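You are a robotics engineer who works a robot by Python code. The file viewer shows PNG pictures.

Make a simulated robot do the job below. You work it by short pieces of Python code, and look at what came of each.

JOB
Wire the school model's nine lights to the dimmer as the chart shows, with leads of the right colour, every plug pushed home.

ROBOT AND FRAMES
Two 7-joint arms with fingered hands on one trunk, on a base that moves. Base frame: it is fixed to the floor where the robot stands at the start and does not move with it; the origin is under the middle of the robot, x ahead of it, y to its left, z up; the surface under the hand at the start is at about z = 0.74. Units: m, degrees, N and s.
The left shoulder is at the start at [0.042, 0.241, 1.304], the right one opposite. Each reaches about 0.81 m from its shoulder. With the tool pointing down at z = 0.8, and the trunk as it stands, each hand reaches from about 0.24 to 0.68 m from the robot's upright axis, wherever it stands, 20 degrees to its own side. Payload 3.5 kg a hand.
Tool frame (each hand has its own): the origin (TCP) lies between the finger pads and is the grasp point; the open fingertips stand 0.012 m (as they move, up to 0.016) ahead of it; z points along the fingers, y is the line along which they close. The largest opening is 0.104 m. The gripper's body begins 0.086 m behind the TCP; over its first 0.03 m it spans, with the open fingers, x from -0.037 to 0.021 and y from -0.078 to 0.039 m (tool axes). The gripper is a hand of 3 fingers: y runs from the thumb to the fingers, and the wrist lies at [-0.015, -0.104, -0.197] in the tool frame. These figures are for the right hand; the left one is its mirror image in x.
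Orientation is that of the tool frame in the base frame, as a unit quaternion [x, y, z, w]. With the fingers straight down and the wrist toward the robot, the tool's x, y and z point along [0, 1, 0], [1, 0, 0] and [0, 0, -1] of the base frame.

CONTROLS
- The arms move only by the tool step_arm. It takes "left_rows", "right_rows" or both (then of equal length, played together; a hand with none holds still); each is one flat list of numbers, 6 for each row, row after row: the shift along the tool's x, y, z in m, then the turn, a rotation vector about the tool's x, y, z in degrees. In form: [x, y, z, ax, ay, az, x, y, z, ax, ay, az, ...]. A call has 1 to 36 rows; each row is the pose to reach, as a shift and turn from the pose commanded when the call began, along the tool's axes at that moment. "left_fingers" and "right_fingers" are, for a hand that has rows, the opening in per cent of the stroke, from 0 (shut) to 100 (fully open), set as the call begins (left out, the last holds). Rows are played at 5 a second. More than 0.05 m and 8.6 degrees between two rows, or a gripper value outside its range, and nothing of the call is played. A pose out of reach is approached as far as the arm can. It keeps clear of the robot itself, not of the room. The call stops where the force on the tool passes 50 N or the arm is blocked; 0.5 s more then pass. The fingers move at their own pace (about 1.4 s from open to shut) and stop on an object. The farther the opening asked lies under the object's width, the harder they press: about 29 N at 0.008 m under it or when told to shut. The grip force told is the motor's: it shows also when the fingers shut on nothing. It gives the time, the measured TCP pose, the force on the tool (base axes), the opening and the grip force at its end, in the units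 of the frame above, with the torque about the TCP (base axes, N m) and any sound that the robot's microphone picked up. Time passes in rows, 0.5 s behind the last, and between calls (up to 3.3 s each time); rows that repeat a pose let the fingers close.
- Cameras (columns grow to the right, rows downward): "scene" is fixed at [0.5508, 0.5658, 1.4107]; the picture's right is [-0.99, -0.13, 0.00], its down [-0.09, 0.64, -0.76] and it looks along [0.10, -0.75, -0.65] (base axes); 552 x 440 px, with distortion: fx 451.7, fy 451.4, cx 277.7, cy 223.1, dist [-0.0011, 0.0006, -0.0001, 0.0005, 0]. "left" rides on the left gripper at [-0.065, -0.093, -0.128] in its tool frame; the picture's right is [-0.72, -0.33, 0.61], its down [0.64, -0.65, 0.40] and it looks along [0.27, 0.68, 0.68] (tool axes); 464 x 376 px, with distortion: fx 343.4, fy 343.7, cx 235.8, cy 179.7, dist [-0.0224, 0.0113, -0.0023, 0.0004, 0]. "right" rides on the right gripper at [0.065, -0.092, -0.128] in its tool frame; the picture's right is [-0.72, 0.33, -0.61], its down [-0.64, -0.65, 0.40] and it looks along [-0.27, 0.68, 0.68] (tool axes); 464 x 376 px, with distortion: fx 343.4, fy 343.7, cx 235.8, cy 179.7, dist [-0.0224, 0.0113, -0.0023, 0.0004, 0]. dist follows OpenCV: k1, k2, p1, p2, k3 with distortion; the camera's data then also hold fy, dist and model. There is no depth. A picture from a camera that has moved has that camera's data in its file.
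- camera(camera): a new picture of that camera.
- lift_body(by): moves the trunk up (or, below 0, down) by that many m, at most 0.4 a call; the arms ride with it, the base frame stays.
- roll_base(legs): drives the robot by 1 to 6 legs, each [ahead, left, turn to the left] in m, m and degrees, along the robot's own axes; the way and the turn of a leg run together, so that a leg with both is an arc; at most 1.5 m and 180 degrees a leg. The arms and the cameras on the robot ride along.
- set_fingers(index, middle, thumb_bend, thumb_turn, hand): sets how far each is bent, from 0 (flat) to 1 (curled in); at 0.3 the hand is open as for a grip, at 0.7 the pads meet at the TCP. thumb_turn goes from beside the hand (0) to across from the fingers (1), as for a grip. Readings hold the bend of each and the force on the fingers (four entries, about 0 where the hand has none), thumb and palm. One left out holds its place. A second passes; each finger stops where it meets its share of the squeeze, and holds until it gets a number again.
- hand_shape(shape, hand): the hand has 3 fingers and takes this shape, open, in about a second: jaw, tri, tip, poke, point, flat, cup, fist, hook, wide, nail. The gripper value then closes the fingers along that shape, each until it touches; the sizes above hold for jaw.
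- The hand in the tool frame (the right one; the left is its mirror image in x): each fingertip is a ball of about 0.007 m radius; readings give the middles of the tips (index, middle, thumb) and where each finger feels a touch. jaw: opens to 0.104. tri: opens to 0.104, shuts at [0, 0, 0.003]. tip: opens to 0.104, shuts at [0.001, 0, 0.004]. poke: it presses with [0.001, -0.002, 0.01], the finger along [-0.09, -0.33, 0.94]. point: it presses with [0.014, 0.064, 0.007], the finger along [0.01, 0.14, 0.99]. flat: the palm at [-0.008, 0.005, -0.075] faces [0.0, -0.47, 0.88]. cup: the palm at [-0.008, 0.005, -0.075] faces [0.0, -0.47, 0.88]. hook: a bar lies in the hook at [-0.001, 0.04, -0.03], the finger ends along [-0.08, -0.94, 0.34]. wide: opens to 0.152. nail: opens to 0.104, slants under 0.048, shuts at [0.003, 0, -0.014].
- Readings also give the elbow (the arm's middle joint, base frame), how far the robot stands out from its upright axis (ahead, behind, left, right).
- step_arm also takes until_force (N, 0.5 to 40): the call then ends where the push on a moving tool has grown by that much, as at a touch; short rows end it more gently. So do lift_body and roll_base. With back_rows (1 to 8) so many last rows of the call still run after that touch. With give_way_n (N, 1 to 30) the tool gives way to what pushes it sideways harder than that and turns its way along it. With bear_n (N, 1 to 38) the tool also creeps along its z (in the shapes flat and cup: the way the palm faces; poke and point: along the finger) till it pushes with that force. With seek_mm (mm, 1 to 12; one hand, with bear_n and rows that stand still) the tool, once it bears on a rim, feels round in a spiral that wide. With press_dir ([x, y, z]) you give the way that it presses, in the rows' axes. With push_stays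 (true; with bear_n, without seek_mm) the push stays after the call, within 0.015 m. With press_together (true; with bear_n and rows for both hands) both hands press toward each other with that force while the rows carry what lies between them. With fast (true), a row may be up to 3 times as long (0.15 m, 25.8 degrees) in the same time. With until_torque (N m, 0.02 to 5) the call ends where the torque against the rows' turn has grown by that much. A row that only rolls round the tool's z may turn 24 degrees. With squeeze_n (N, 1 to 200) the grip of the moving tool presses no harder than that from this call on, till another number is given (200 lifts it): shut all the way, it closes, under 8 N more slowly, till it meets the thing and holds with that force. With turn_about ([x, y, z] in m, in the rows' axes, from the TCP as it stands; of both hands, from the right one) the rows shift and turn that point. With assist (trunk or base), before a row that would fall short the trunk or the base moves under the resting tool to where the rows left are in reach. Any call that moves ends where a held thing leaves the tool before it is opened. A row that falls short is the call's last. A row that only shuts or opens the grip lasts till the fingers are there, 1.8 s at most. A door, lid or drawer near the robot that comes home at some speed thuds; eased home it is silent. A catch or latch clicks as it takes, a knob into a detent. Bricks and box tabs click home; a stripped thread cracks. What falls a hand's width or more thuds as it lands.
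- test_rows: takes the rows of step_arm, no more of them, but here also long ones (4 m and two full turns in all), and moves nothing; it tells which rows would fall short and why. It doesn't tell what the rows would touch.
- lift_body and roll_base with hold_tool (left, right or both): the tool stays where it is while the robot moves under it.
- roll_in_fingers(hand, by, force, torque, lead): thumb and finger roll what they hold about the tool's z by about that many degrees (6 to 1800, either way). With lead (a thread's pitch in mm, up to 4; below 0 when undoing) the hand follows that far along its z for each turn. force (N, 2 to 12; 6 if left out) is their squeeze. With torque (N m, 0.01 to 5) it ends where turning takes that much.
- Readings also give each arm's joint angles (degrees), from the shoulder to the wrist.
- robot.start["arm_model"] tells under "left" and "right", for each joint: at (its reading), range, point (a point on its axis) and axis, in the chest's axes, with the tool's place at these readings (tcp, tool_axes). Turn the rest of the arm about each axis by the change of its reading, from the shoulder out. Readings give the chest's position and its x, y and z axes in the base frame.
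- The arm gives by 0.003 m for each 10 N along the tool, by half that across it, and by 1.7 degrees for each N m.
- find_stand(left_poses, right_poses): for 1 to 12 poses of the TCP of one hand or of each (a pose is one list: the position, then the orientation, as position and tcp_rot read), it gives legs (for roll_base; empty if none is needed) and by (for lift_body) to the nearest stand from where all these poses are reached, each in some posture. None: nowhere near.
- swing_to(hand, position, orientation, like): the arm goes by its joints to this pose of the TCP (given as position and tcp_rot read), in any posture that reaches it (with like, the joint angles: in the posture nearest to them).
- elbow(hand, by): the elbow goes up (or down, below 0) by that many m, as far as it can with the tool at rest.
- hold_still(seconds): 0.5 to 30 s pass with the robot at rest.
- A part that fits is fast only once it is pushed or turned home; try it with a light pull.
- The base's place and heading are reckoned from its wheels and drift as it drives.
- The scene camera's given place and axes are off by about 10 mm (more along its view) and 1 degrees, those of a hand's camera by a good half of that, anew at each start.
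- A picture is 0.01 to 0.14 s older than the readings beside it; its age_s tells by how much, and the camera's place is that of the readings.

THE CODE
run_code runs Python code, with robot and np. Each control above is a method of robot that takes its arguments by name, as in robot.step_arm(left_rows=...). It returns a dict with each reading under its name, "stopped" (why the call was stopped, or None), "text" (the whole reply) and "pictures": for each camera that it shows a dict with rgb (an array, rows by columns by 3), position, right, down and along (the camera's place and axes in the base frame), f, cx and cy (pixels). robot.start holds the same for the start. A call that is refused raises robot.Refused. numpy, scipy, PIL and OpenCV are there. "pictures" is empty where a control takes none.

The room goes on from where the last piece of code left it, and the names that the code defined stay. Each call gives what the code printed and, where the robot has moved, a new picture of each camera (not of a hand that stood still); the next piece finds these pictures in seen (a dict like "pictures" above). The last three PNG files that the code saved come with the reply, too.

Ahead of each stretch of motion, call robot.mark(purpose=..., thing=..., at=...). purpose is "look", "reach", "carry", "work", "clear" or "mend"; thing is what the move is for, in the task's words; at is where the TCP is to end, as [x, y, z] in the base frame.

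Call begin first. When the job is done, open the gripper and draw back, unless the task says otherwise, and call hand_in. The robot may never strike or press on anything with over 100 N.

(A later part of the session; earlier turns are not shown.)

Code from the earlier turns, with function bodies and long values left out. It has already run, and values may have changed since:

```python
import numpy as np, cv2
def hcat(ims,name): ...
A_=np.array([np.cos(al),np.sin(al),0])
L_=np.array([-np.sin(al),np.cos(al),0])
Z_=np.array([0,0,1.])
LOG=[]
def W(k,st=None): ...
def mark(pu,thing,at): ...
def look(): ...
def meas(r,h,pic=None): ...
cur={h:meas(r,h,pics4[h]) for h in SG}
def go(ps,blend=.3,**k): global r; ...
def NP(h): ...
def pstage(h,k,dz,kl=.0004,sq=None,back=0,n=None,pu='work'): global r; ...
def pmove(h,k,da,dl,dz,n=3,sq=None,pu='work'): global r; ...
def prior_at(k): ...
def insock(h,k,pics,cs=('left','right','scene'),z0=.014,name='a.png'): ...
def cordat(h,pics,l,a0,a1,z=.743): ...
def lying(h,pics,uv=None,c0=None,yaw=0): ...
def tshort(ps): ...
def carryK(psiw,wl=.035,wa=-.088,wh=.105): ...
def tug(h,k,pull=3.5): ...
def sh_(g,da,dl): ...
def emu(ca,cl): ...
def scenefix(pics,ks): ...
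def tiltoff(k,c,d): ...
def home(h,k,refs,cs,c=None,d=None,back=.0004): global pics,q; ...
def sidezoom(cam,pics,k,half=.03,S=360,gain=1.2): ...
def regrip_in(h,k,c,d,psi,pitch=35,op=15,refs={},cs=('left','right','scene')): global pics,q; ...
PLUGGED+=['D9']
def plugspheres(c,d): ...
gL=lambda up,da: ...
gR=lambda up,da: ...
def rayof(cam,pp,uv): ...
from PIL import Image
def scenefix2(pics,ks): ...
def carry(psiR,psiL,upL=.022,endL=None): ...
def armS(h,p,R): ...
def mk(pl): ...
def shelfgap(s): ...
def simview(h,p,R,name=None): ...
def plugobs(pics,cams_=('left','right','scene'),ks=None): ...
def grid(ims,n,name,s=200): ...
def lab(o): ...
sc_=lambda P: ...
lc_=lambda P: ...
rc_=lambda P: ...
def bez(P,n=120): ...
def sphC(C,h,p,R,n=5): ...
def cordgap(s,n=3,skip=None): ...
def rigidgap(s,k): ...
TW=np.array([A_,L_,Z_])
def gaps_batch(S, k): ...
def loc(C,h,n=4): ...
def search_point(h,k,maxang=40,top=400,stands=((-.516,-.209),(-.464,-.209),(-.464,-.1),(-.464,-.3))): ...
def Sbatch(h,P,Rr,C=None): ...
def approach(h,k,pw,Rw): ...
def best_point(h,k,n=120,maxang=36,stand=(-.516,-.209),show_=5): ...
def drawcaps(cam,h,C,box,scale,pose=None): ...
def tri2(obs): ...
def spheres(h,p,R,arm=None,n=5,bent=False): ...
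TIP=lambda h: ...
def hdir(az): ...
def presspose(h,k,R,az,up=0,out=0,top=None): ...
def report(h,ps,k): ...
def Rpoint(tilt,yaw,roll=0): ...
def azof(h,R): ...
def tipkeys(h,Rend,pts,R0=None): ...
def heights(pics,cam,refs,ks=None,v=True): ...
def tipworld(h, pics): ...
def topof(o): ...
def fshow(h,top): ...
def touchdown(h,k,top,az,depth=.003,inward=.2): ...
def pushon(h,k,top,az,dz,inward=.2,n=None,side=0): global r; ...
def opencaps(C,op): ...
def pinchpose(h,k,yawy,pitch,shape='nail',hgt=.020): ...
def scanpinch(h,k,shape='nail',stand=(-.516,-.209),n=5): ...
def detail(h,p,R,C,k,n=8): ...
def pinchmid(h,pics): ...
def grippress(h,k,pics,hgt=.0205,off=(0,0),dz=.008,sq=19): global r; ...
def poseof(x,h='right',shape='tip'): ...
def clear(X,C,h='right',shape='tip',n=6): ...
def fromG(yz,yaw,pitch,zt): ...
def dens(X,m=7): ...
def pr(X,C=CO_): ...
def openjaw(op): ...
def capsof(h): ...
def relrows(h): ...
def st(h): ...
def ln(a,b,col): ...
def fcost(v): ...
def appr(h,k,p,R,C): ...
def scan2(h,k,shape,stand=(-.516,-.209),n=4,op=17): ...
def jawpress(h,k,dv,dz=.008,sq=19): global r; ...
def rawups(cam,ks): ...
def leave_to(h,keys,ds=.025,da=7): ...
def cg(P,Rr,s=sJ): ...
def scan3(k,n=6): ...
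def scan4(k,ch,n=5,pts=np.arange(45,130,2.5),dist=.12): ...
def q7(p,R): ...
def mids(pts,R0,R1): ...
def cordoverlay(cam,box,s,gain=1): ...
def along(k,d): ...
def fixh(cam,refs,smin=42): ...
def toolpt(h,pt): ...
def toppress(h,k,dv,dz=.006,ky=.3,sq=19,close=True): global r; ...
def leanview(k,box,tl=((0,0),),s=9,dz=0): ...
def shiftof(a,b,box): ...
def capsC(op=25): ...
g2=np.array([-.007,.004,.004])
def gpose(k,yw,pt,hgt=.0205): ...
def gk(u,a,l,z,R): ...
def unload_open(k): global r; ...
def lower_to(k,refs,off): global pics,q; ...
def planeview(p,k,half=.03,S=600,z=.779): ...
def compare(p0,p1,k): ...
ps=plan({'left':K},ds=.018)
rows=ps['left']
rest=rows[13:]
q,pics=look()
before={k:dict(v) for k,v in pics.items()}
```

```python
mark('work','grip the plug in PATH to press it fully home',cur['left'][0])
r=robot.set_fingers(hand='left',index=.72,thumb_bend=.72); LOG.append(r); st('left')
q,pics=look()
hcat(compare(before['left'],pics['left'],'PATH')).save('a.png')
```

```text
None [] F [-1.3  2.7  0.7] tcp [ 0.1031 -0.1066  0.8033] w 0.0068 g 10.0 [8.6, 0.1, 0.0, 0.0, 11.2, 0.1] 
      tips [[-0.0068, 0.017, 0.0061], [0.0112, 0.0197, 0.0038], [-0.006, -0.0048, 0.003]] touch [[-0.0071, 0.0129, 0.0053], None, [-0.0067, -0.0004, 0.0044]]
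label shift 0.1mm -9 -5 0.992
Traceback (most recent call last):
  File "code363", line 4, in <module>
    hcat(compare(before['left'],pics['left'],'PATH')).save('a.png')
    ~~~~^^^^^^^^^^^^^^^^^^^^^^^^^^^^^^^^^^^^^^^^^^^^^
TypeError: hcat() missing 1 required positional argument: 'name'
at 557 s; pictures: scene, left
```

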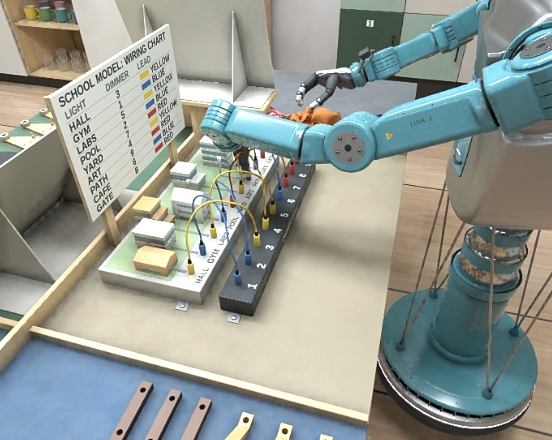

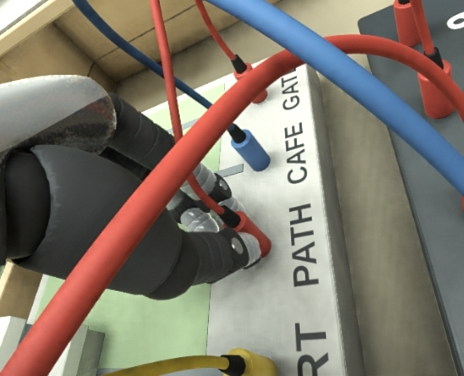

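```python
lat=-.0004*A_+.0009*L_
toppress('left','PATH',lat,dz=.0095,ky=.2,close=False)
q,pics=look()
hcat(compare(before['left'],pics['left'],'PATH'),'a.png')
```

```text
None [] F [-0.1  1.9 11.8] tcp [ 0.1033 -0.1056  0.8013] w 0.0067 g 11.4 [9.5, 0.0, 0.0, 0.1, 12.9, 0.0] 
      tips [[-0.0068, 0.017, 0.0061], [0.0112, 0.0197, 0.0038], [-0.007, -0.0042, 0.0019]] touch [[-0.0061, 0.0126, 0.0056], None, [-0.0072, 0.0007, 0.0028]]
label shift 0.1mm -2 -15 0.992
at 559 s; pictures: scene, a.png
```

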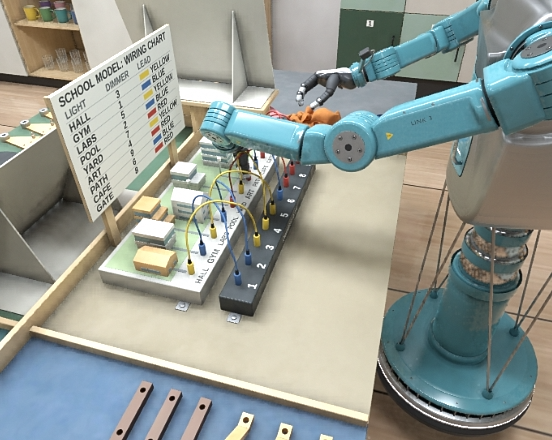

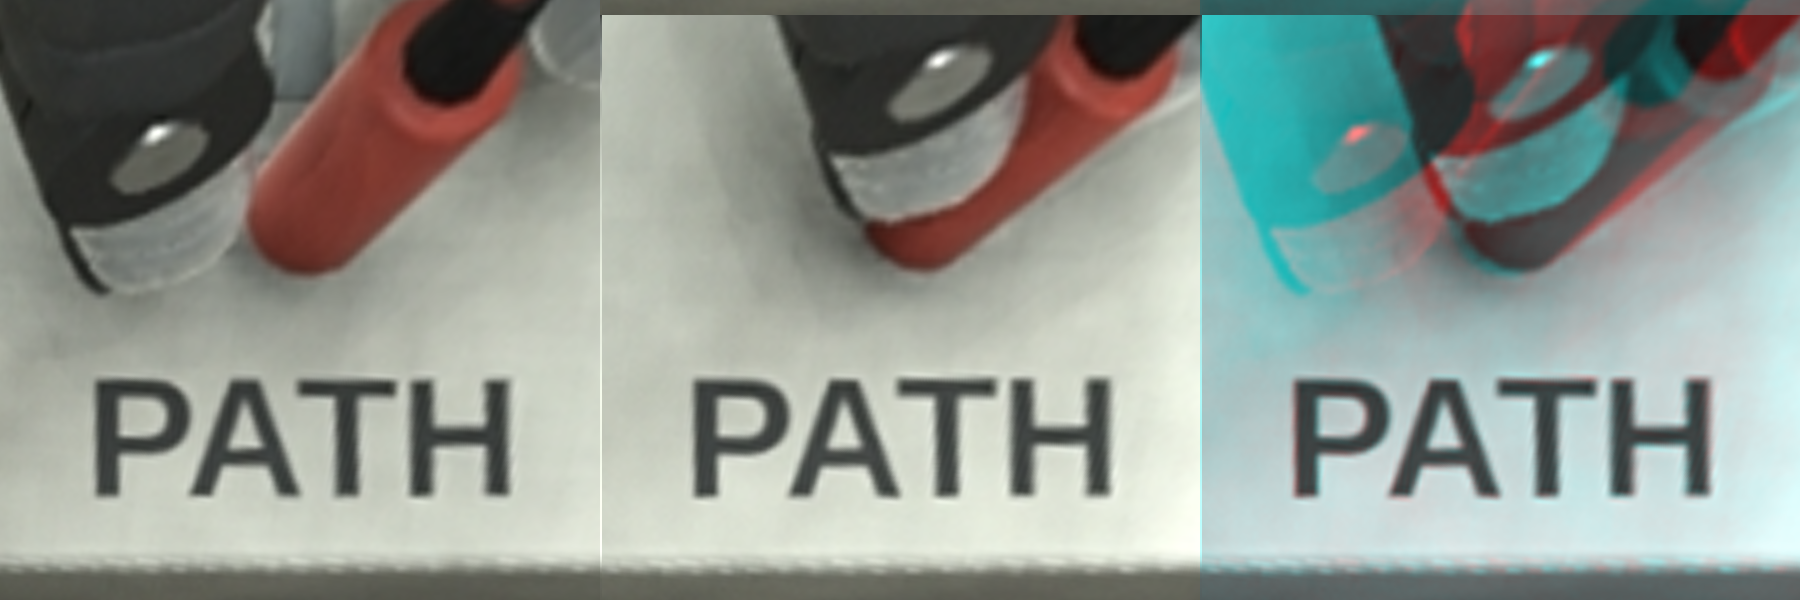

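```python
fixh('left',['GATE','CAFE','D8','D9'])
I1=leanview('PATH',(200,185,300,280),tl=((0,0),(.08,-.14)),s=9)
sav=pics; pics=before; I0=leanview('PATH',(200,185,300,280),tl=((0,0),),s=9); pics=sav
hcat([I0,I1],'a.png')
print('grip pt rel socket',(TW@(toolpt('left',g2)-W('PATH'))*1e3).round(1))
tc=np.array([x for x in r['left_touch'] if x is not None])
for t_ in tc: print((TW@(toolpt('left',t_)-W('PATH'))*1e3).round(1))
print('T',TW@np.array(r['left_wrist_torque']))
```

```text
fix ['CAFE'] [-1.3 -0.2 -0.4] [ 0.01  0.04 -0.03]
grip pt rel socket [-0.  -0.  18.8]
[ 4.1 -7.6 17.1]
[-1.4  3.  20. ]
T [-0.1085  0.056  -0.01  ]
at 559 s; pictures: a.png
```

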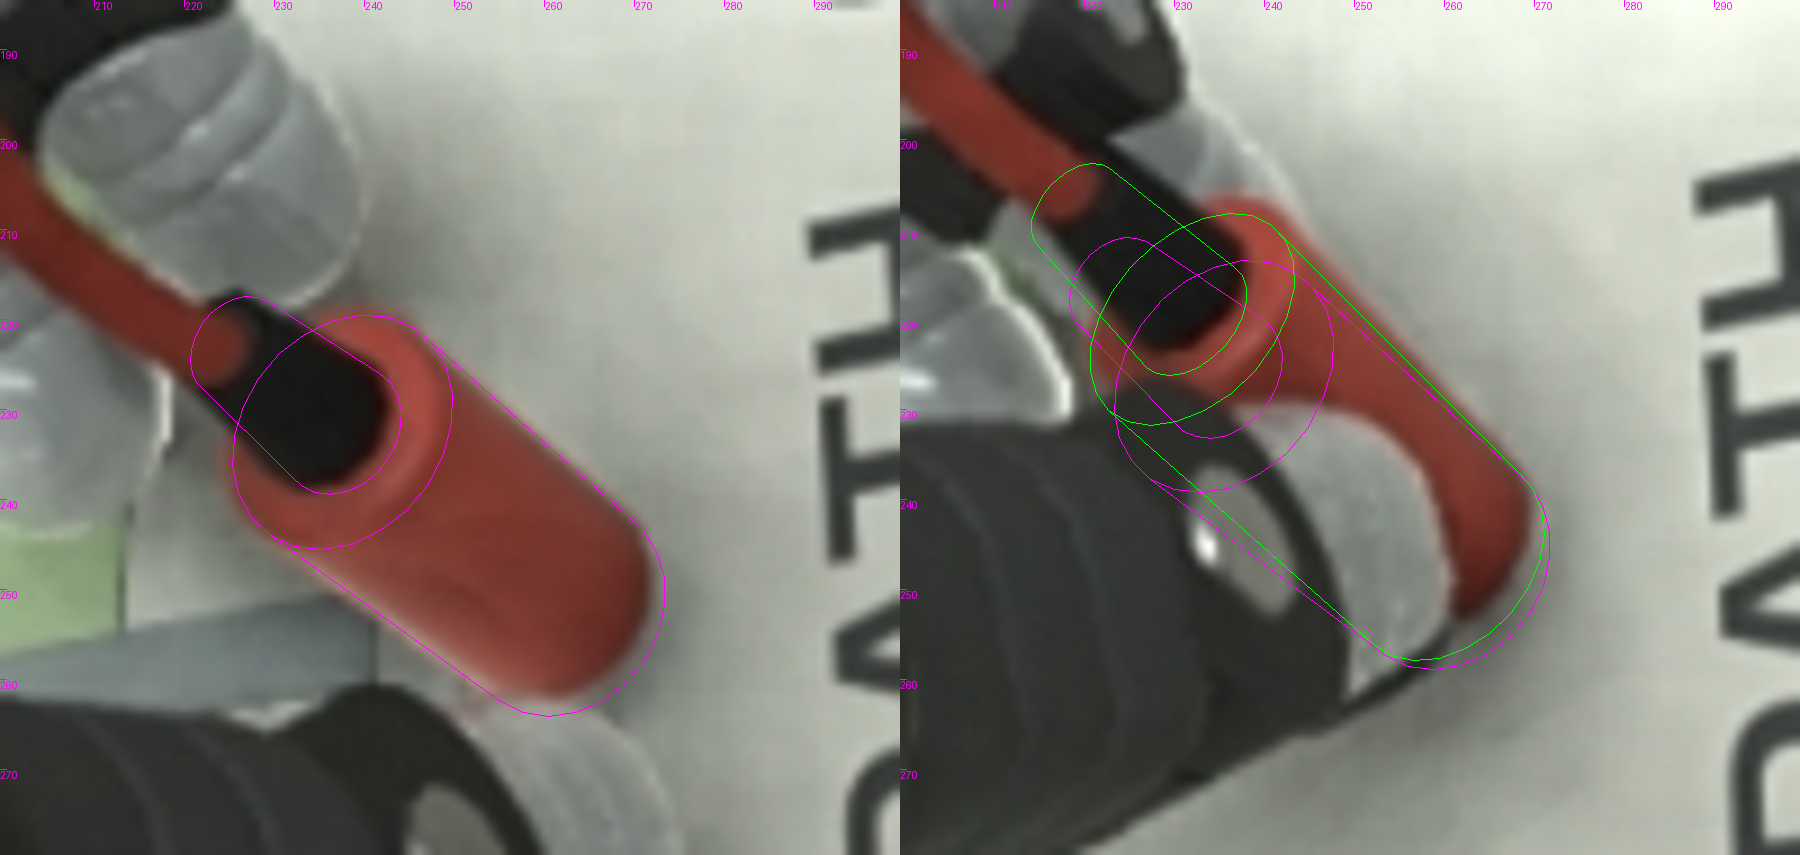

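```python
p,R=cur['left']; dv=-.0013*A_+.003*L_
rows=[(p+dv*u,R) for u in(.35,.7,1)]
mark('work','press the plug in PATH fully home, upright',rows[-1][0]); go({'left':rows},blend=0); st('left')
q,pics=look(); fixh('left',['GATE','CAFE','D8','D9'])
I1=leanview('PATH',(200,185,300,280),tl=((0,0),),s=9)
hcat([I0,I1],'a.png')
print('grip pt rel socket',(TW@(toolpt('left',g2)-W('PATH'))*1e3).round(1))
tc=np.array([x for x in r['left_touch'] if x is not None])
for t_ in tc: print((TW@(toolpt('left',t_)-W('PATH'))*1e3).round(1))
print('T',TW@np.array(r['left_wrist_torque']))
hcat(compare(before['left'],pics['left'],'PATH'),'b.png')
```

```text
!! off by left [ 0.0174 -1.9537  8.0402]
   None [] F [ 2.1 -1.2 10. ] tcp [ 0.1026 -0.1028  0.8004] w 0.0068 g 10.3 [10.3, 0.0, 0.1, 0.0, 10.1, 0.1] 
      tips [[-0.0064, 0.0177, 0.0058], [0.0112, 0.0197, 0.0038], [-0.007, -0.0042, 0.0019]] touch [[-0.0067, 0.0137, 0.0047], None, [-0.008, 0.0008, 0.0027]]
fix ['GATE', 'CAFE'] [-0.8  0.1 -0.4] [ 0.02  0.03 -0.03]
grip pt rel socket [-0.   2.6 17.7]
[ 4.1 -6.2 17. ]
[-2.1  5.2 19.1]
T [-0.1302 -0.0075  0.03  ]
label shift 0.1mm 0 -1 0.993
at 560 s; pictures: scene, a.png, b.png
```

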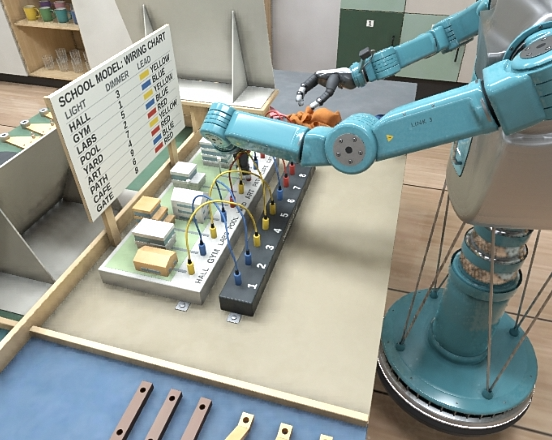

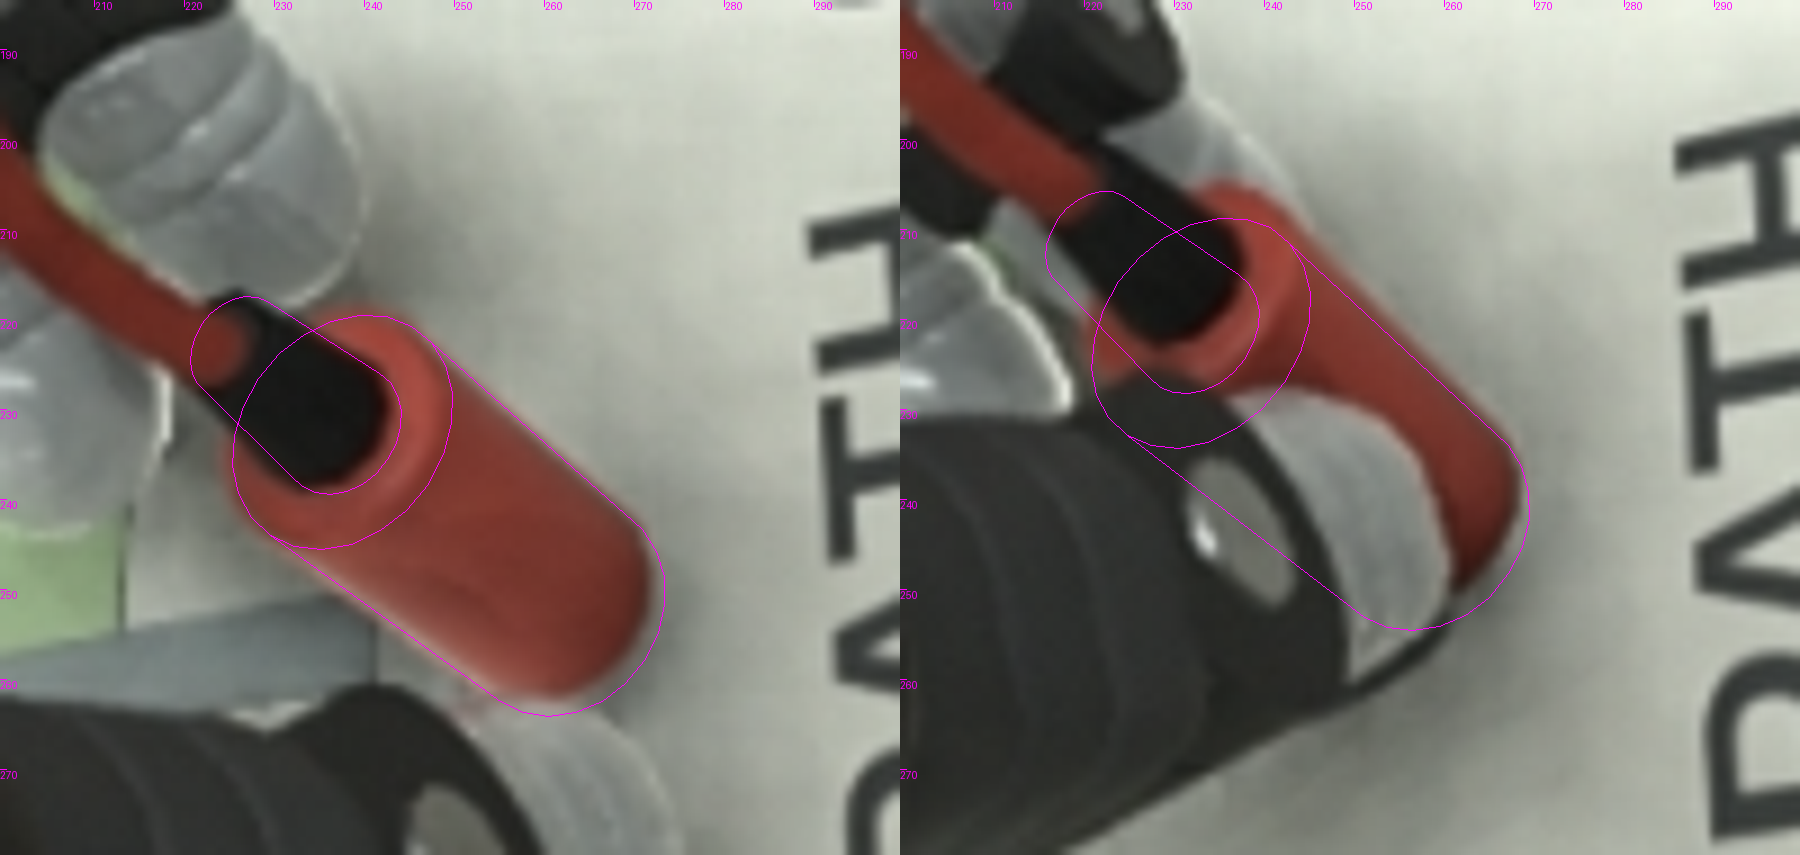

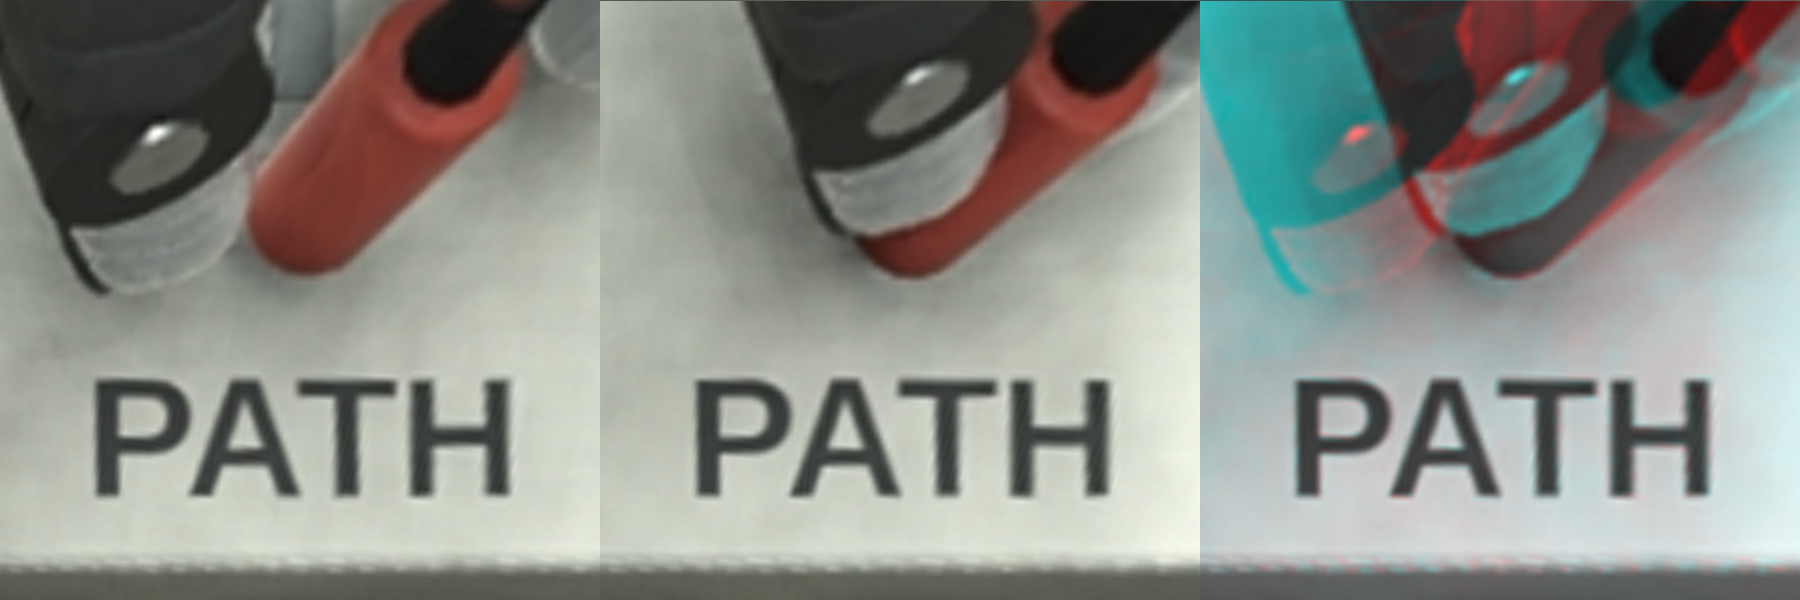

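```python
def near(p):
    ks=list(PLUGGED); d=[np.linalg.norm((p-W(k))[:2]) for k in ks]; return ks[int(np.argmin(d))],min(d)
for x in LOG[-75:]:
    for h in('left','right'):
        p=meas(x,h)[0]; k,d=near(p)
        if d<.02 and p[2]<.82:
            print(round(x['t'],1),h[0],k,(TW@(p-W(k))*1e3).round(1),'F',(TW@np.array(x[h+'_ft_force'])).round(1),'T',(TW@np.array(x[h+'_wrist_torque'])).round(2),'w',x[h+'_width'],'g',x[h+'_gripper_force'],x[h+'_finger forces'][:2],x[h+'_finger forces'][4])
```

```text
403.3 l D6 [ 7.1  1.8 37. ] F [ 0.1  0.7 -0.4] T [ 0.02 -0.01 -0.01] w 0.0081 g 4.6 [3.4, 0.0] 3.2
403.3 r CAFE [2.5 7.  7.2] F [4.6 0.9 9.3] T [-0.06 -0.04 -0.02] w 0.0067 g 19.0 [20.9, 0.1] 18.0
405.0 l D6 [ 8.4  2.7 37.2] F [-0.2 -0.1  1.3] T [-0.01  0.02  0.02] w 0.0081 g 4.8 [3.4, 0.0] 3.2
405.0 r CAFE [ 2.1  5.9 12.3] F [-0.1  1.8 -8.4] T [ 0.08 -0.01 -0.05] w 0.0054 g 18.4 [14.9, 0.0] 15.6
411.3 l D6 [ 8.3  1.7 37.5] F [ 0.6 -0.4 -0.3] T [-0.01 -0.02  0.02] w 0.0083 g 4.5 [3.4, 0.0] 3.4
414.3 l D6 [ 7.8  1.5 15. ] F [-1.1  1.3 -0.9] T [0.   0.   0.04] w 0.008 g 8.4 [6.6, 0.1] 6.2
415.6 l D6 [7.  0.2 9.8] F [0.3 0.  7.6] T [-0.03  0.06 -0.03] w 0.0087 g 15.3 [13.5, 0.0] 12.6
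416.7 l D6 [7.8 1.4 4.6] F [ 0.5  1.6 10.9] T [ 0.02  0.07 -0.03] w 0.008 g 19.2 [17.8, 0.0] 16.4
418.5 l D6 [7.4 0.2 9.2] F [ 1.9 -0.5 -6.6] T [ 0.01 -0.1   0.01] w 0.0062 g 18.7 [13.9, 0.0] 14.7
434.3 r GATE [ 3.9  5.1 29.1] F [0.  0.  0.6] T [0.   0.   0.01] w 0.008 g 4.3 [3.0, 0.1] 3.1
436.4 r GATE [ 5.   5.5 14.3] F [-0.3  1.2  3.7] T [-0.04  0.    0.02] w 0.0085 g 8.4 [5.6, 0.0] 5.8
437.8 r GATE [ 6.   5.3 11.2] F [ 1.1 -0.6  7.9] T [-0.03  0.03 -0.03] w 0.0084 g 15.1 [13.9, 0.1] 13.7
438.8 r GATE [4.9 4.3 5.7] F [1.7 0.4 8.8] T [-0.06 -0.01  0.03] w 0.008 g 18.7 [17.9, 0.0] 17.1
440.4 r GATE [ 3.8  3.9 10. ] F [-0.3  1.8 -6.3] T [ 0.08  0.   -0.01] w 0.007 g 19.1 [14.1, 0.0] 15.6
447.2 l D8 [ 8.3  1.3 32.5] F [0.4 0.3 0.8] T [-0.    0.03 -0.01] w 0.0072 g 4.1 [3.4, 0.0] 3.3
449.8 l D8 [ 7.6  1.5 15.1] F [-0.4  0.4  1.3] T [-0.02  0.01  0.01] w 0.0072 g 7.2 [6.4, 0.0] 6.2
450.8 l D8 [ 6.7  1.  11.3] F [0.2 1.9 7.3] T [ 0.04  0.09 -0.04] w 0.0076 g 14.9 [14.7, 0.1] 12.2
451.8 l D8 [6.7 1.4 4.8] F [ 1.1  2.3 10.5] T [ 0.    0.07 -0.03] w 0.0064 g 18.9 [19.6, 0.6] 17.5
453.8 l D8 [ 7.6  1.7 10.7] F [-0.3 -1.7 -8. ] T [ 0.01 -0.06  0.02] w 0.0056 g 18.7 [14.0, 0.0] 16.0
455.4 l D8 [ 6.1 -0.2  4.8] F [-0.4  0.4  5.6] T [0.01 0.05 0.  ] w 0.007 g 19.4 [15.9, 0.0] 16.7
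456.2 l D8 [6.6 0.5 3.7] F [ 0.9 -0.7  8.8] T [-0.02  0.08  0.01] w 0.007 g 18.9 [16.0, 0.8] 17.5
456.7 l D8 [6.6 0.4 3.5] F [-1.3 -1.7 10. ] T [-0.02  0.09 -0.04] w 0.0069 g 19.3 [15.8, 1.1] 18.2
473.5 r D9 [-1.8 -3.  24.1] F [ 0.1 -0.1  0.8] T [ 0.   -0.02 -0.02] w 0.0232 g 0.0 [0.0, 0.0] 0.1
475.9 r D9 [-3.3 -1.3 21.9] F [-4.4  0.4  8.7] T [0.04 0.06 0.05] w 0.0096 g 18.5 [16.6, 0.0] 19.8
490.1 r CAFE [-0.1 -4.  26.1] F [ 0.1 -0.1  0. ] T [ 0.   -0.02  0.01] w 0.0331 g 0.1 [0.1, 0.1] 0.1
492.2 r CAFE [ 1.2 -2.2 20.7] F [ 1.3 -1.   7.5] T [ 0.03 -0.04 -0.02] w 0.0051 g 18.9 [11.0, 9.0] 19.3
492.8 r CAFE [ 0.  -1.7 19.4] F [ 2.5 -0.2  9. ] T [-0.01 -0.04 -0.02] w 0.0052 g 19.0 [11.1, 9.5] 19.0
503.2 l D7 [-3.9 -1.2 18.1] F [-0.2  0.5 -0.4] T [-0.    0.02 -0.03] w 0.025 g 0.1 [0.1, 0.1] 0.0
505.8 l D7 [-5.5 -2.  17.3] F [-2.2 -1.  11.1] T [-0.03 -0.02  0.03] w 0.0066 g 18.8 [11.1, 7.7] 19.4
511.1 l D4 [-4.4 -1.1 19.5] F [-0.3  0.1  0.8] T [ 0.   -0.03 -0.06] w 0.0235 g 0.0 [0.0, 0.0] 0.0
512.7 l D4 [-3.2 -3.6 16.9] F [-0.7 -0.8  6.7] T [-0.05 -0.04  0.02] w 0.0072 g 19.1 [12.6, 6.1] 18.1
513.5 l D4 [-2.9 -2.1 16.6] F [-0.5 -2.6 11.6] T [-0.11 -0.01  0.03] w 0.0074 g 18.9 [14.6, 6.0] 18.6
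514.4 l D4 [-2.6 -1.9 16.7] F [-0.2 -0.5 11.8] T [-0.04 -0.01 -0.02] w 0.0074 g 18.9 [13.0, 5.9] 17.9
525.2 l YARD [ 3.  -1.7 39.6] F [-0.4  0.5  0. ] T [-0.02  0.04 -0.01] w 0.0226 g 0.1 [0.1, 0.0] 0.0
526.3 l YARD [-2.2  1.1 24.3] F [0.3 0.  0.6] T [-0.03 -0.01  0.  ] w 0.0226 g 0.0 [0.0, 0.1] 0.1
528.2 l YARD [-0.7  2.1 21.8] F [-1.   1.3  8.3] T [ 0.03 -0.23 -0.03] w 0.0029 g 18.9 [24.0, 19.5] 16.1
529.7 l YARD [ 6.   2.6 21.1] F [-0.1 -0.7 -1. ] T [-0.04 -0.02 -0.02] w 0.0243 g 0.0 [0.0, 0.1] 0.1
530.6 l YARD [ 5.6  2.7 20.9] F [-0.4 -0.4  0.2] T [-0.01  0.02 -0.01] w 0.0273 g 0.1 [0.0, 0.1] 0.0
531.5 l YARD [ 5.6  2.7 20.9] F [0.2 0.  0.8] T [-0.02 -0.02  0.  ] w 0.0255 g 0.0 [0.1, 0.0] 0.0
532.4 l YARD [ 7.4  4.2 23.7] F [-0.6  0.4 -0.5] T [-0.    0.03  0.01] w 0.0255 g 0.1 [0.0, 0.1] 0.0
533.6 l YARD [ 6.1  5.1 23.1] F [-1.7  2.3  1.1] T [-0.02  0.01 -0.04] w 0.0073 g 9.8 [8.6, 0.1] 11.2
534.9 l YARD [ 5.4  6.5 20.8] F [2.  0.5 7.1] T [-0.04  0.03  0.02] w 0.0073 g 9.7 [9.2, 0.0] 9.4
537.7 l YARD [ 5.4  6.8 19.5] F [ 0.8  0.  10.1] T [-0.07  0.07  0.02] w 0.0072 g 9.9 [9.6, 0.0] 9.6
538.2 l YARD [ 5.3  6.9 19.3] F [1.3 0.6 9.3] T [-0.11  0.01 -0.01] w 0.0072 g 10.1 [9.4, 0.1] 10.0
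538.9 l YARD [ 4.6  7.2 20.2] F [2.  1.2 0.7] T [ 0.01 -0.03  0.02] w 0.0072 g 8.8 [9.3, 0.0] 8.4
539.9 l YARD [ 3.4  6.8 21. ] F [ 0.4 -0.2  0. ] T [-0.02 -0.    0.04] w 0.0299 g 0.1 [0.0, 0.0] 0.0
544.4 l ART [ 6.   5.5 37. ] F [ 0.2 -0.1  0.5] T [ 0.   -0.02  0.02] w 0.0297 g 0.0 [0.0, 0.0] 0.0
545.2 l ART [ 5.1  5.4 24.4] F [-0.4 -0.3 -0.3] T [-0.02 -0.    0.06] w 0.0297 g 0.1 [0.0, 0.0] 0.1
546.4 l ART [ 5.3  5.9 25. ] F [-0.2  0.4  0.3] T [ 0.02 -0.03  0.  ] w 0.0068 g 10.7 [10.1, 0.0] 11.2
547.8 l ART [ 6.6  7.3 22.4] F [ 1.2  1.1 11.1] T [-0.08  0.05 -0.02] w 0.0067 g 11.6 [11.4, 0.1] 12.0
548.5 l ART [ 7.   8.  20.3] F [ 1.5  1.8 11.2] T [-0.1   0.04  0.  ] w 0.0057 g 11.1 [10.4, 0.0] 11.5
549.2 l ART [ 6.9  7.9 20.8] F [ 3.5  0.6 -0.1] T [-0.04 -0.03  0.05] w 0.0058 g 10.0 [10.5, 0.0] 9.5
550.2 l ART [ 5.6  7.7 21.3] F [-0.6 -0.9  0.3] T [ 0.04  0.01 -0.03] w 0.0292 g 0.0 [0.0, 0.1] 0.1
555.3 l PATH [ 5.6  6.5 36.4] F [-0.1 -0.4 -0.4] T [0.05 0.03 0.  ] w 0.0293 g 0.1 [0.1, 0.1] 0.0
556.3 l PATH [ 6.2  4.6 24.3] F [ 0.4 -0.1  0.3] T [-0.02 -0.03  0.01] w 0.0293 g 0.0 [0.1, 0.0] 0.1
557.5 l PATH [ 6.1  5.2 24.3] F [-1.3  2.7  0.7] T [ 0.04  0.04 -0.01] w 0.0068 g 10.0 [8.6, 0.1] 11.2
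559.0 l PATH [ 6.4  6.2 22.3] F [-0.1  1.9 11.8] T [-0.11  0.06 -0.01] w 0.0067 g 11.4 [9.5, 0.0] 12.9
559.8 l PATH [ 5.6  9.  21.4] F [ 2.1 -1.2 10. ] T [-0.13 -0.01  0.03] w 0.0068 g 10.3 [10.3, 0.0] 10.1
at 560 s; pictures: none, as the robot has not moved
```

```python
p,R=cur['left']; dv=-.0001*A_+.0024*L_-.0016*Z_
rows=[(p+dv*u,R) for u in(.35,.7,1)]
mark('work','press the plug in PATH fully home, upright',rows[-1][0]); go({'left':rows},blend=0); st('left')
q,pics=look(); fixh('left',['GATE','CAFE','D8','D9'])
I1=leanview('PATH',(200,185,300,280),tl=((0,0),),s=9)
hcat([I0,I1],'a.png')
print('grip pt rel socket',(TW@(toolpt('left',g2)-W('PATH'))*1e3).round(1))
tc=np.array([x for x in r['left_touch'] if x is not None])
for t_ in tc: print((TW@(toolpt('left',t_)-W('PATH'))*1e3).round(1))
print('T',TW@np.array(r['left_wrist_torque']))
hcat(compare(before['left'],pics['left'],'PATH'),'b.png')
```

```text
!! off by left [-0.796  -3.5466  8.1416]
   None [] F [ 2.2 -1.5 10.6] tcp [ 0.1019 -0.1021  0.7989] w 0.0069 g 10.6 [10.8, 0.0, 0.0, 0.1, 9.6, 0.0] 
      tips [[-0.0064, 0.0177, 0.0058], [0.0112, 0.0197, 0.0038], [-0.007, -0.0028, 0.0021]] touch [[-0.007, 0.0143, 0.0056], None, [-0.0081, 0.0021, 0.0013]]
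fix ['GATE', 'CAFE'] [-0.6  0.4 -0.5] [ 0.04  0.02 -0.04]
grip pt rel socket [-0.7  3.6 16.2]
[ 3.3 -5.9 14.7]
[-2.1  5.1 19. ]
T [-0.1811 -0.0043  0.03  ]
label shift 0.1mm 1 0 0.993
at 561 s; pictures: scene, a.png, b.png
```

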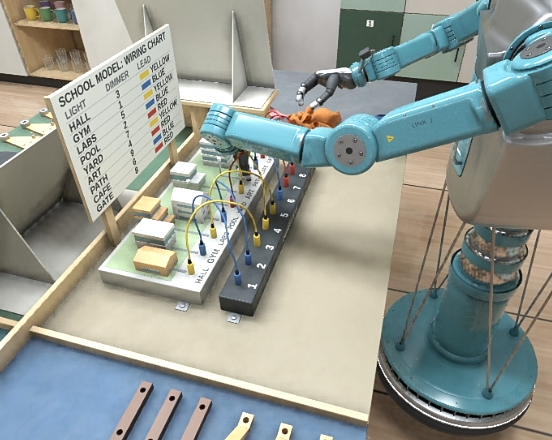

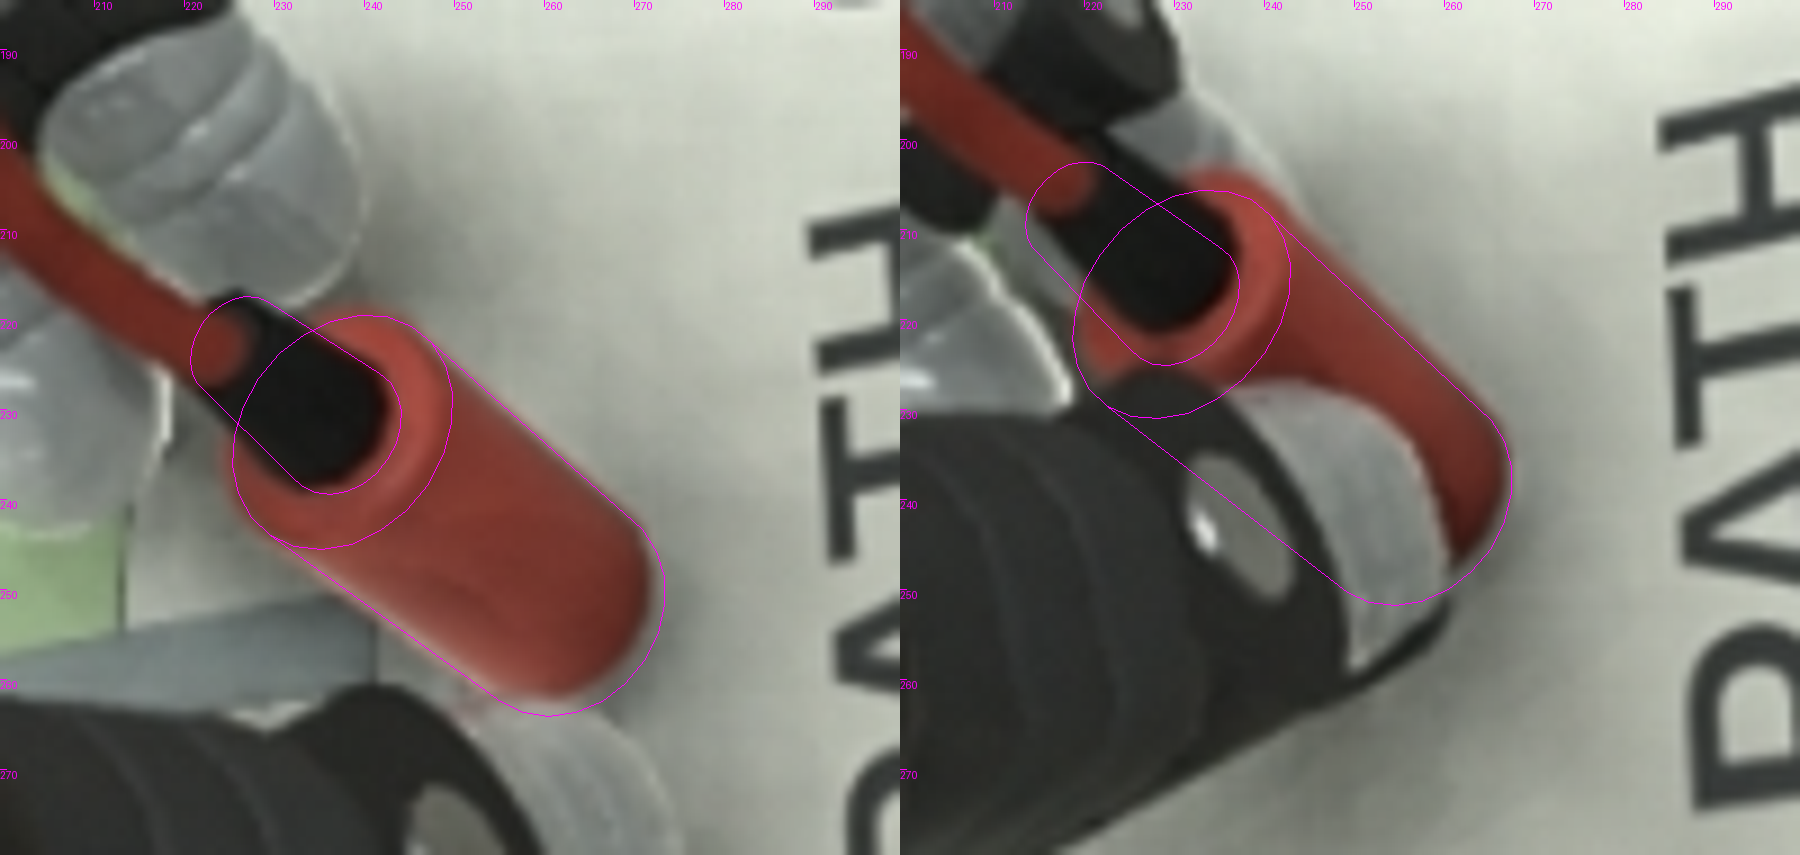

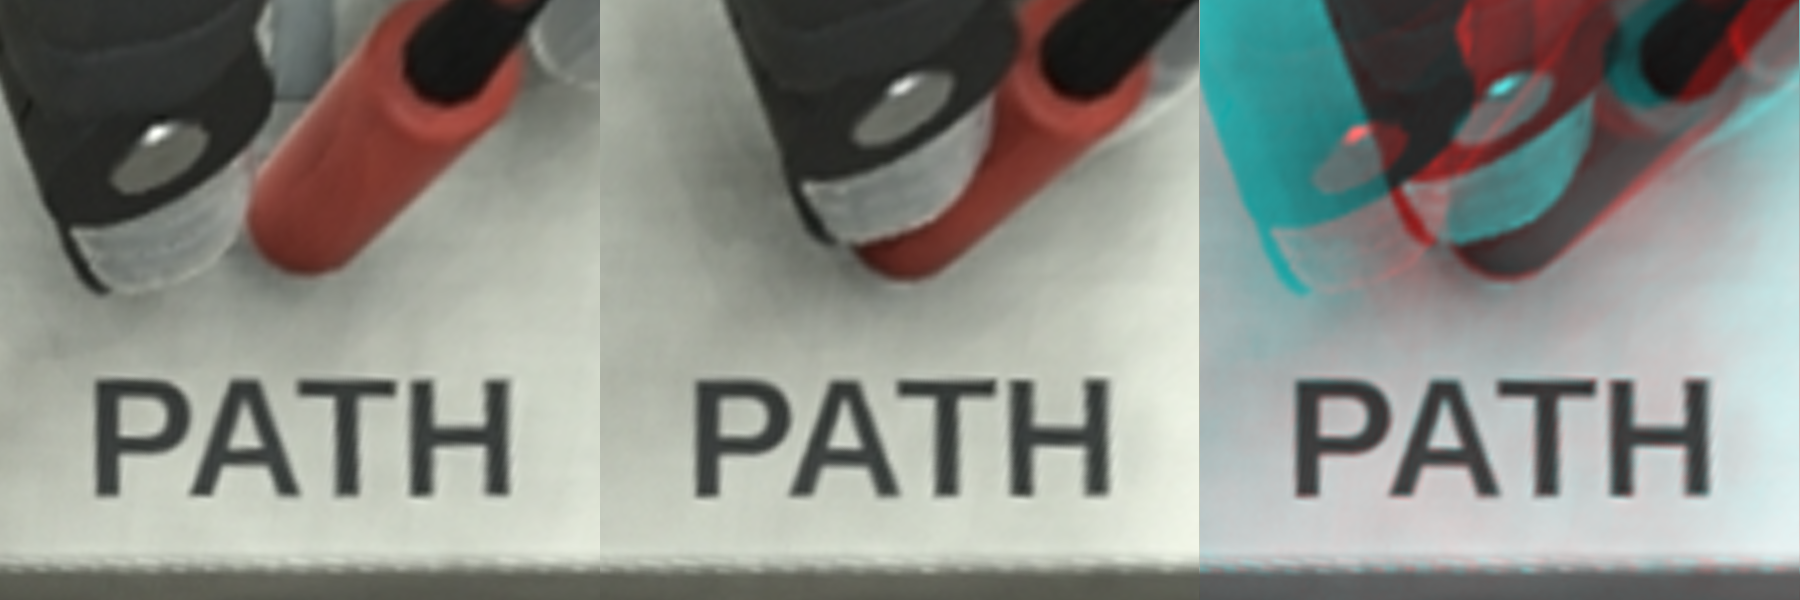

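```python
p,R=cur['left']; dv=.0005*A_+.0022*L_-.0018*Z_
rows=[(p+dv*u,R) for u in(.35,.7,1)]
prev={k:dict(v) for k,v in pics.items()}
mark('work','press the plug in PATH fully home, upright',rows[-1][0]); go({'left':rows},blend=0); st('left')
q,pics=look(); fixh('left',['GATE','CAFE','D8','D9'])
I1=leanview('PATH',(200,185,300,280),tl=((0,0),),s=9)
hcat([I0,I1],'a.png')
print('grip pt rel socket',(TW@(toolpt('left',g2)-W('PATH'))*1e3).round(1))
tc=np.array([x for x in r['left_touch'] if x is not None])
for t_ in tc: print((TW@(toolpt('left',t_)-W('PATH'))*1e3).round(1))
print('T',TW@np.array(r['left_wrist_torque']))
hcat(compare(before['left'],pics['left'],'PATH'),'b.png')
```

```text
!! off by left [ 1.1565 -3.2114  6.9835]
   None [] F [ 3.  -1.9  7.6] tcp [ 0.1043 -0.0993  0.7959] w 0.0061 g 8.5 [10.0, 0.0, 0.0, 0.1, 7.3, 0.1] 
      tips [[-0.0064, 0.0177, 0.0058], [0.0112, 0.0197, 0.0038], [-0.0078, -0.0019, 0.0011]] touch [[-0.0076, 0.0137, 0.0061], None, [-0.0091, 0.0033, 0.0012]]
fix ['GATE', 'CAFE'] [-1.3 -0.2 -0.4] [ 0.02  0.04 -0.05]
grip pt rel socket [ 1.1  5.9 13.3]
[ 4.2 -3.4 11.4]
[-0.7  5.9 16.4]
T [-0.1342  0.0222 -0.03  ]
label shift 0.1mm 0 -2 0.992
at 562 s; pictures: scene, left, a.png, b.png
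```

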